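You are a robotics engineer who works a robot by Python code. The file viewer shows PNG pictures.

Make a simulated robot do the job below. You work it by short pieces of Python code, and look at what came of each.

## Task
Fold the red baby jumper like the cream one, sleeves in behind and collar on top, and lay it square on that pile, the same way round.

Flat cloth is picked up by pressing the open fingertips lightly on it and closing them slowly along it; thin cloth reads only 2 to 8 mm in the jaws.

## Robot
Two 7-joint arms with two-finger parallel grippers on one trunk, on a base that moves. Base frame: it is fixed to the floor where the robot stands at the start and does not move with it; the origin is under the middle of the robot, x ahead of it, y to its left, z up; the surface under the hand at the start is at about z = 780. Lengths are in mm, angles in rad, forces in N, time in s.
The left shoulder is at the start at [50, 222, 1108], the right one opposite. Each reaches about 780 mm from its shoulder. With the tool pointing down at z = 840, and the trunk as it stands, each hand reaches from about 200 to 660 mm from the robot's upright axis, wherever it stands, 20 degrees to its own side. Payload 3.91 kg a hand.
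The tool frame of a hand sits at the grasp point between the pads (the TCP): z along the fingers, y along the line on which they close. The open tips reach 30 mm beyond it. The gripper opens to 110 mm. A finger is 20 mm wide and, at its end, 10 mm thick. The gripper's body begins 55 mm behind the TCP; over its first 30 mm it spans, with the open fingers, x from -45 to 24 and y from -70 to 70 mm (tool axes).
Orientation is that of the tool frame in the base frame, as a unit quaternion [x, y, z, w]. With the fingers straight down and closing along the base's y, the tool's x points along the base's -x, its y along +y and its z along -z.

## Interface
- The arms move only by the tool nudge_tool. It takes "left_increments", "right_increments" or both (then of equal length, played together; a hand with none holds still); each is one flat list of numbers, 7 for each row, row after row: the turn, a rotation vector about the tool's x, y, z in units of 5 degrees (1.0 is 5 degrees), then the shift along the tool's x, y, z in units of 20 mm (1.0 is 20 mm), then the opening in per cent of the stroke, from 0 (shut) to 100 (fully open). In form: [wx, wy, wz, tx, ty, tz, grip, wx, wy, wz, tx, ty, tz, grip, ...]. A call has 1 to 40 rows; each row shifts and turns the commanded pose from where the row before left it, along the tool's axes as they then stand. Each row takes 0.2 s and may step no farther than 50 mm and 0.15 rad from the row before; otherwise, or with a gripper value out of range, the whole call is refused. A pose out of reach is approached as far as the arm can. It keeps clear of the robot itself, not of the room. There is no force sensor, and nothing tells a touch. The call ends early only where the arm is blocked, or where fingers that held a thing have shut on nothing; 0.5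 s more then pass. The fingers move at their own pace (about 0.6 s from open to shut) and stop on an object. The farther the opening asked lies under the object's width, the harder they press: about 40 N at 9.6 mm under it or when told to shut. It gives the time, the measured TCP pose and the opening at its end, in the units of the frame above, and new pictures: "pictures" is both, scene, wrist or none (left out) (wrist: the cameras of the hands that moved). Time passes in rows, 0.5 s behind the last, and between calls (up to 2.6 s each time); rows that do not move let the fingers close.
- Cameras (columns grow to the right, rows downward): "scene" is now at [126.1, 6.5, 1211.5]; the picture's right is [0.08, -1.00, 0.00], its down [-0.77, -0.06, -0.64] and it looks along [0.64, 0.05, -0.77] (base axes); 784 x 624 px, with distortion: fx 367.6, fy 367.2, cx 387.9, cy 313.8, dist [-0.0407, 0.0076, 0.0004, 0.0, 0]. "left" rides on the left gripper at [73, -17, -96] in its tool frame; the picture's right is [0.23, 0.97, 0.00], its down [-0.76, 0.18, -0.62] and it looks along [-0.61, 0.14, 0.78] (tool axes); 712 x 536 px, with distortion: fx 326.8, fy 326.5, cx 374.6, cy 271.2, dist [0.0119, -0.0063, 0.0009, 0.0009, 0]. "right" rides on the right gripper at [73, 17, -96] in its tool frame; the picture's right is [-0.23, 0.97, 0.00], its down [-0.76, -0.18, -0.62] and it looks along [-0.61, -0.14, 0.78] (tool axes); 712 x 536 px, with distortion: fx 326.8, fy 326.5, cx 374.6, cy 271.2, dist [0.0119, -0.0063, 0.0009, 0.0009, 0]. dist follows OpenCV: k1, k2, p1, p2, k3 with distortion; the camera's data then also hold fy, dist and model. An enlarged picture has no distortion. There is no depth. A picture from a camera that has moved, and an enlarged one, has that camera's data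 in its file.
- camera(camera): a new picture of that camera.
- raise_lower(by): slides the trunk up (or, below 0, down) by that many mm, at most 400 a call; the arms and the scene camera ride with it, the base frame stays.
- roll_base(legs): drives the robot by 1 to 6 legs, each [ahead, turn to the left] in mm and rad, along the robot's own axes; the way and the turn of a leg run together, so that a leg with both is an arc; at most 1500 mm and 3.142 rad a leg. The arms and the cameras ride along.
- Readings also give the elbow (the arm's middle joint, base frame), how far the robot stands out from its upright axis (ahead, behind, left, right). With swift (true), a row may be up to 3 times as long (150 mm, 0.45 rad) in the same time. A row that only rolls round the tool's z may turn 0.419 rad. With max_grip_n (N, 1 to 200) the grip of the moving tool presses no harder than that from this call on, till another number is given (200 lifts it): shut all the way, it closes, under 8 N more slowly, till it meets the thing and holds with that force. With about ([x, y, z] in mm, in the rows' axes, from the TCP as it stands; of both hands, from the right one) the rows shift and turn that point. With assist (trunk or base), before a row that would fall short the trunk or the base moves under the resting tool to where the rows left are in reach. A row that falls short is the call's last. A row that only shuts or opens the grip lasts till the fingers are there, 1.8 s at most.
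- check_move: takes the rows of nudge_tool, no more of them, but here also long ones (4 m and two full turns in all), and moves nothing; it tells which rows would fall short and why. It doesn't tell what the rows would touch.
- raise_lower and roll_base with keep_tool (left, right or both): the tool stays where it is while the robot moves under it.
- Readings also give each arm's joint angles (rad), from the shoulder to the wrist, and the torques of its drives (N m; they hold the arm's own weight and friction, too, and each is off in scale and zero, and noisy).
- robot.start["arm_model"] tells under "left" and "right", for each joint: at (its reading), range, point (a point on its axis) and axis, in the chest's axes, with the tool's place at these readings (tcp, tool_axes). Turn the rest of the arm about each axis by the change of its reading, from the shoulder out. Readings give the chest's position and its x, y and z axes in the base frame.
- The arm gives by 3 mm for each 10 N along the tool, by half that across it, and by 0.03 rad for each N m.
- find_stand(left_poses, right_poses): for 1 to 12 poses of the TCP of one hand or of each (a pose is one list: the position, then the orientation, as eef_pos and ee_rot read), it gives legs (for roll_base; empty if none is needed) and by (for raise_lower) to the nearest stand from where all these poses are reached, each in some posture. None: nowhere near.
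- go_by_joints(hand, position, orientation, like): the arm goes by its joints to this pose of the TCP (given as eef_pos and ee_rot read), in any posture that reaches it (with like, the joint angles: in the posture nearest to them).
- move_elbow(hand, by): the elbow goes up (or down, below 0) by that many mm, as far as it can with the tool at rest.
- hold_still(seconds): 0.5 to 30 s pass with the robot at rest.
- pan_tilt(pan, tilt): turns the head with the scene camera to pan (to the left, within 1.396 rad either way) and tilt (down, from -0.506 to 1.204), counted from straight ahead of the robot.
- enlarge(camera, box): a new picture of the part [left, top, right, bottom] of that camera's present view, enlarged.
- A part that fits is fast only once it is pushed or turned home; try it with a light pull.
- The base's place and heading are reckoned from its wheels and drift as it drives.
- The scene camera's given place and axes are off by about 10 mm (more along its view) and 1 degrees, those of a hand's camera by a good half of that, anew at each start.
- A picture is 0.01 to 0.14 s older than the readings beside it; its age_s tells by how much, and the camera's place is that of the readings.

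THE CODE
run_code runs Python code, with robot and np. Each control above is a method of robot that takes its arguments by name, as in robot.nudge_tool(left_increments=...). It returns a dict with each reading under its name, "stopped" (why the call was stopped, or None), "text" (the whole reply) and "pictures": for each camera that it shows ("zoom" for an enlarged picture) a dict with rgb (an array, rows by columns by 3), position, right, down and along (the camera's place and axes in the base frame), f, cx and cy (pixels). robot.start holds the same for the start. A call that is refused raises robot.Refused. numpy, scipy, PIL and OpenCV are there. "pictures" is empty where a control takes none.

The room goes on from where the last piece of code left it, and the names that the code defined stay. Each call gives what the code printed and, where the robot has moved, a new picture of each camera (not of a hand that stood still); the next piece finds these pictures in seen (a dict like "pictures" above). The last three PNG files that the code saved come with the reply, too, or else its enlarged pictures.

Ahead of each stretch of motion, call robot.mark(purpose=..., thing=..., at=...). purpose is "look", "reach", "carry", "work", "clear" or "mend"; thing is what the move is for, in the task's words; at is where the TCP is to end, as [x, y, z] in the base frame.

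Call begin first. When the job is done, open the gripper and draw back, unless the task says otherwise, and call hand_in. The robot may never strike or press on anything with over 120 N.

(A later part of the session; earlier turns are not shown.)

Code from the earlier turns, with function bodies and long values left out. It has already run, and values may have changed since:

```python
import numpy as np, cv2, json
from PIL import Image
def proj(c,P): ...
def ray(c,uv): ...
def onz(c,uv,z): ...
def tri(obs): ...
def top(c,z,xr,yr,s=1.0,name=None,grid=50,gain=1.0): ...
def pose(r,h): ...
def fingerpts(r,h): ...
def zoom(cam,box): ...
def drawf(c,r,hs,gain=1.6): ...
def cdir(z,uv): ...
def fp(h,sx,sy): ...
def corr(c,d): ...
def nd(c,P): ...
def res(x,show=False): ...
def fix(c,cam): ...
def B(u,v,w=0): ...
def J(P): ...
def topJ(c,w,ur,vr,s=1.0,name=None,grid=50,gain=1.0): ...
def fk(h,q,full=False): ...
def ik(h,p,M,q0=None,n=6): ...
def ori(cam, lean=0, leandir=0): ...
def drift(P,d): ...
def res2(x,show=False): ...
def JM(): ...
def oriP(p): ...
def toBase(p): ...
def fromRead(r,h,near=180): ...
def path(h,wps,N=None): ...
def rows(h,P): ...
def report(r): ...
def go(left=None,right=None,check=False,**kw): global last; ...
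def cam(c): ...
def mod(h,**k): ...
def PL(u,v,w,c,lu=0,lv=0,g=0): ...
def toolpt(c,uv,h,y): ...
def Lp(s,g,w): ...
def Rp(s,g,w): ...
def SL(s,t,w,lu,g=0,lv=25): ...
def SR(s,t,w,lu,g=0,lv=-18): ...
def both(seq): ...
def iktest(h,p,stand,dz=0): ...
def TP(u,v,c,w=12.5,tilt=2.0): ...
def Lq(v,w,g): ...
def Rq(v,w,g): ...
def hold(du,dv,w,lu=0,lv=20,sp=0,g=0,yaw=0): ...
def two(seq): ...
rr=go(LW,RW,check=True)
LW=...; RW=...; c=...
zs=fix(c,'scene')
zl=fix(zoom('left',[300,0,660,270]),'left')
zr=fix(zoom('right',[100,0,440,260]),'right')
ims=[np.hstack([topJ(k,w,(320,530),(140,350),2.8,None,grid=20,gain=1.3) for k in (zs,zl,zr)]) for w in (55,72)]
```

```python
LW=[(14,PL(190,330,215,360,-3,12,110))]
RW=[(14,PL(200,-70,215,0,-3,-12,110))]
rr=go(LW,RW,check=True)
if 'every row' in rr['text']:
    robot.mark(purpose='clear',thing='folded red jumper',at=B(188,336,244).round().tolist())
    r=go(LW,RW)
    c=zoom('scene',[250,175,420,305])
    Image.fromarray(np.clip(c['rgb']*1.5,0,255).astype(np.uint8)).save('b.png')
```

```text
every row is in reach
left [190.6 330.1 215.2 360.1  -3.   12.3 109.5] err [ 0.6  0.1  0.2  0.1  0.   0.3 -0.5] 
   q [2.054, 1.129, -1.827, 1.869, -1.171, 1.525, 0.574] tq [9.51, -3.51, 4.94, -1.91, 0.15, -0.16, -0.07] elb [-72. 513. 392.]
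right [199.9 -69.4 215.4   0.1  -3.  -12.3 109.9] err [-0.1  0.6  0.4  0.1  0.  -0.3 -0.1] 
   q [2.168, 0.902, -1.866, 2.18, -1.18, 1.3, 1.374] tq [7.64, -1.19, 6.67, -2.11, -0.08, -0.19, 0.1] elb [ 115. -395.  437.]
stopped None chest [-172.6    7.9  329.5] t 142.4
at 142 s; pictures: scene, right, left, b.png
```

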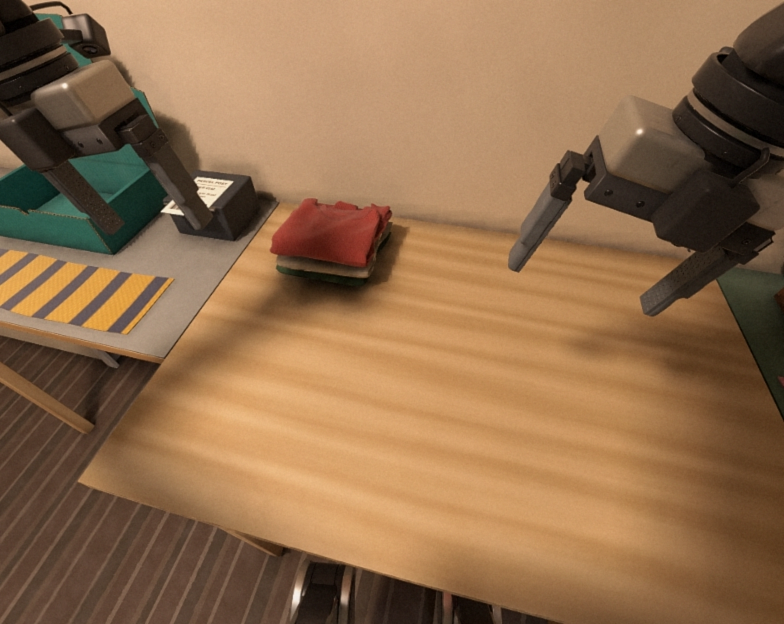

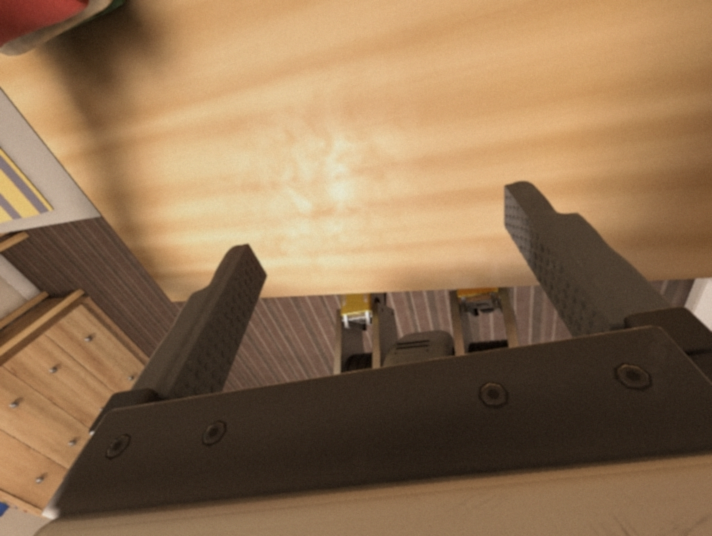

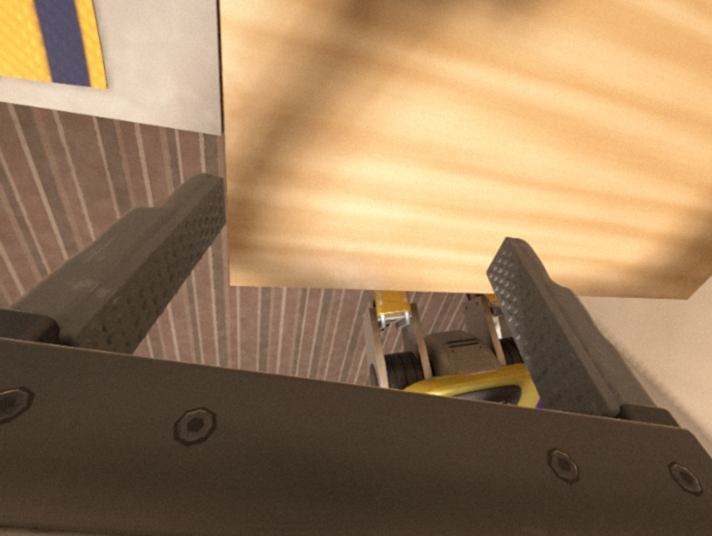

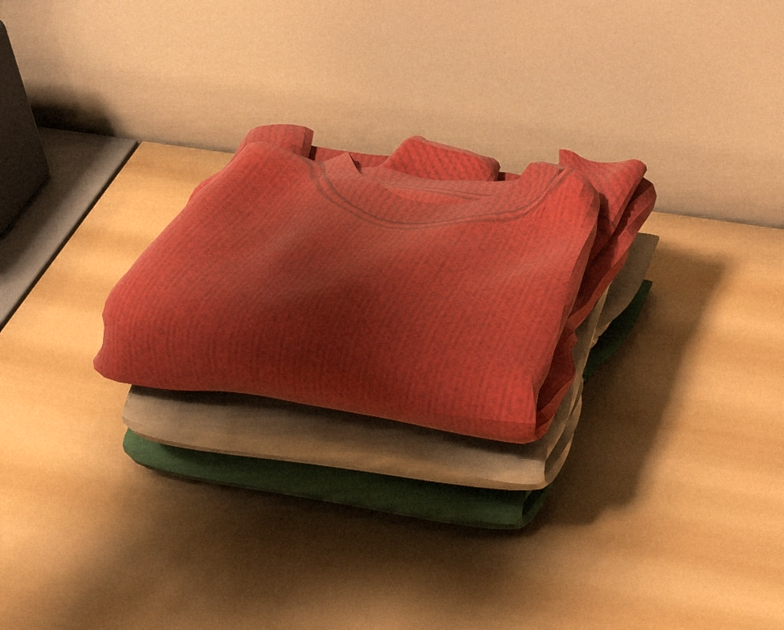

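Request:
hand_in()

```text
Handed in.
```

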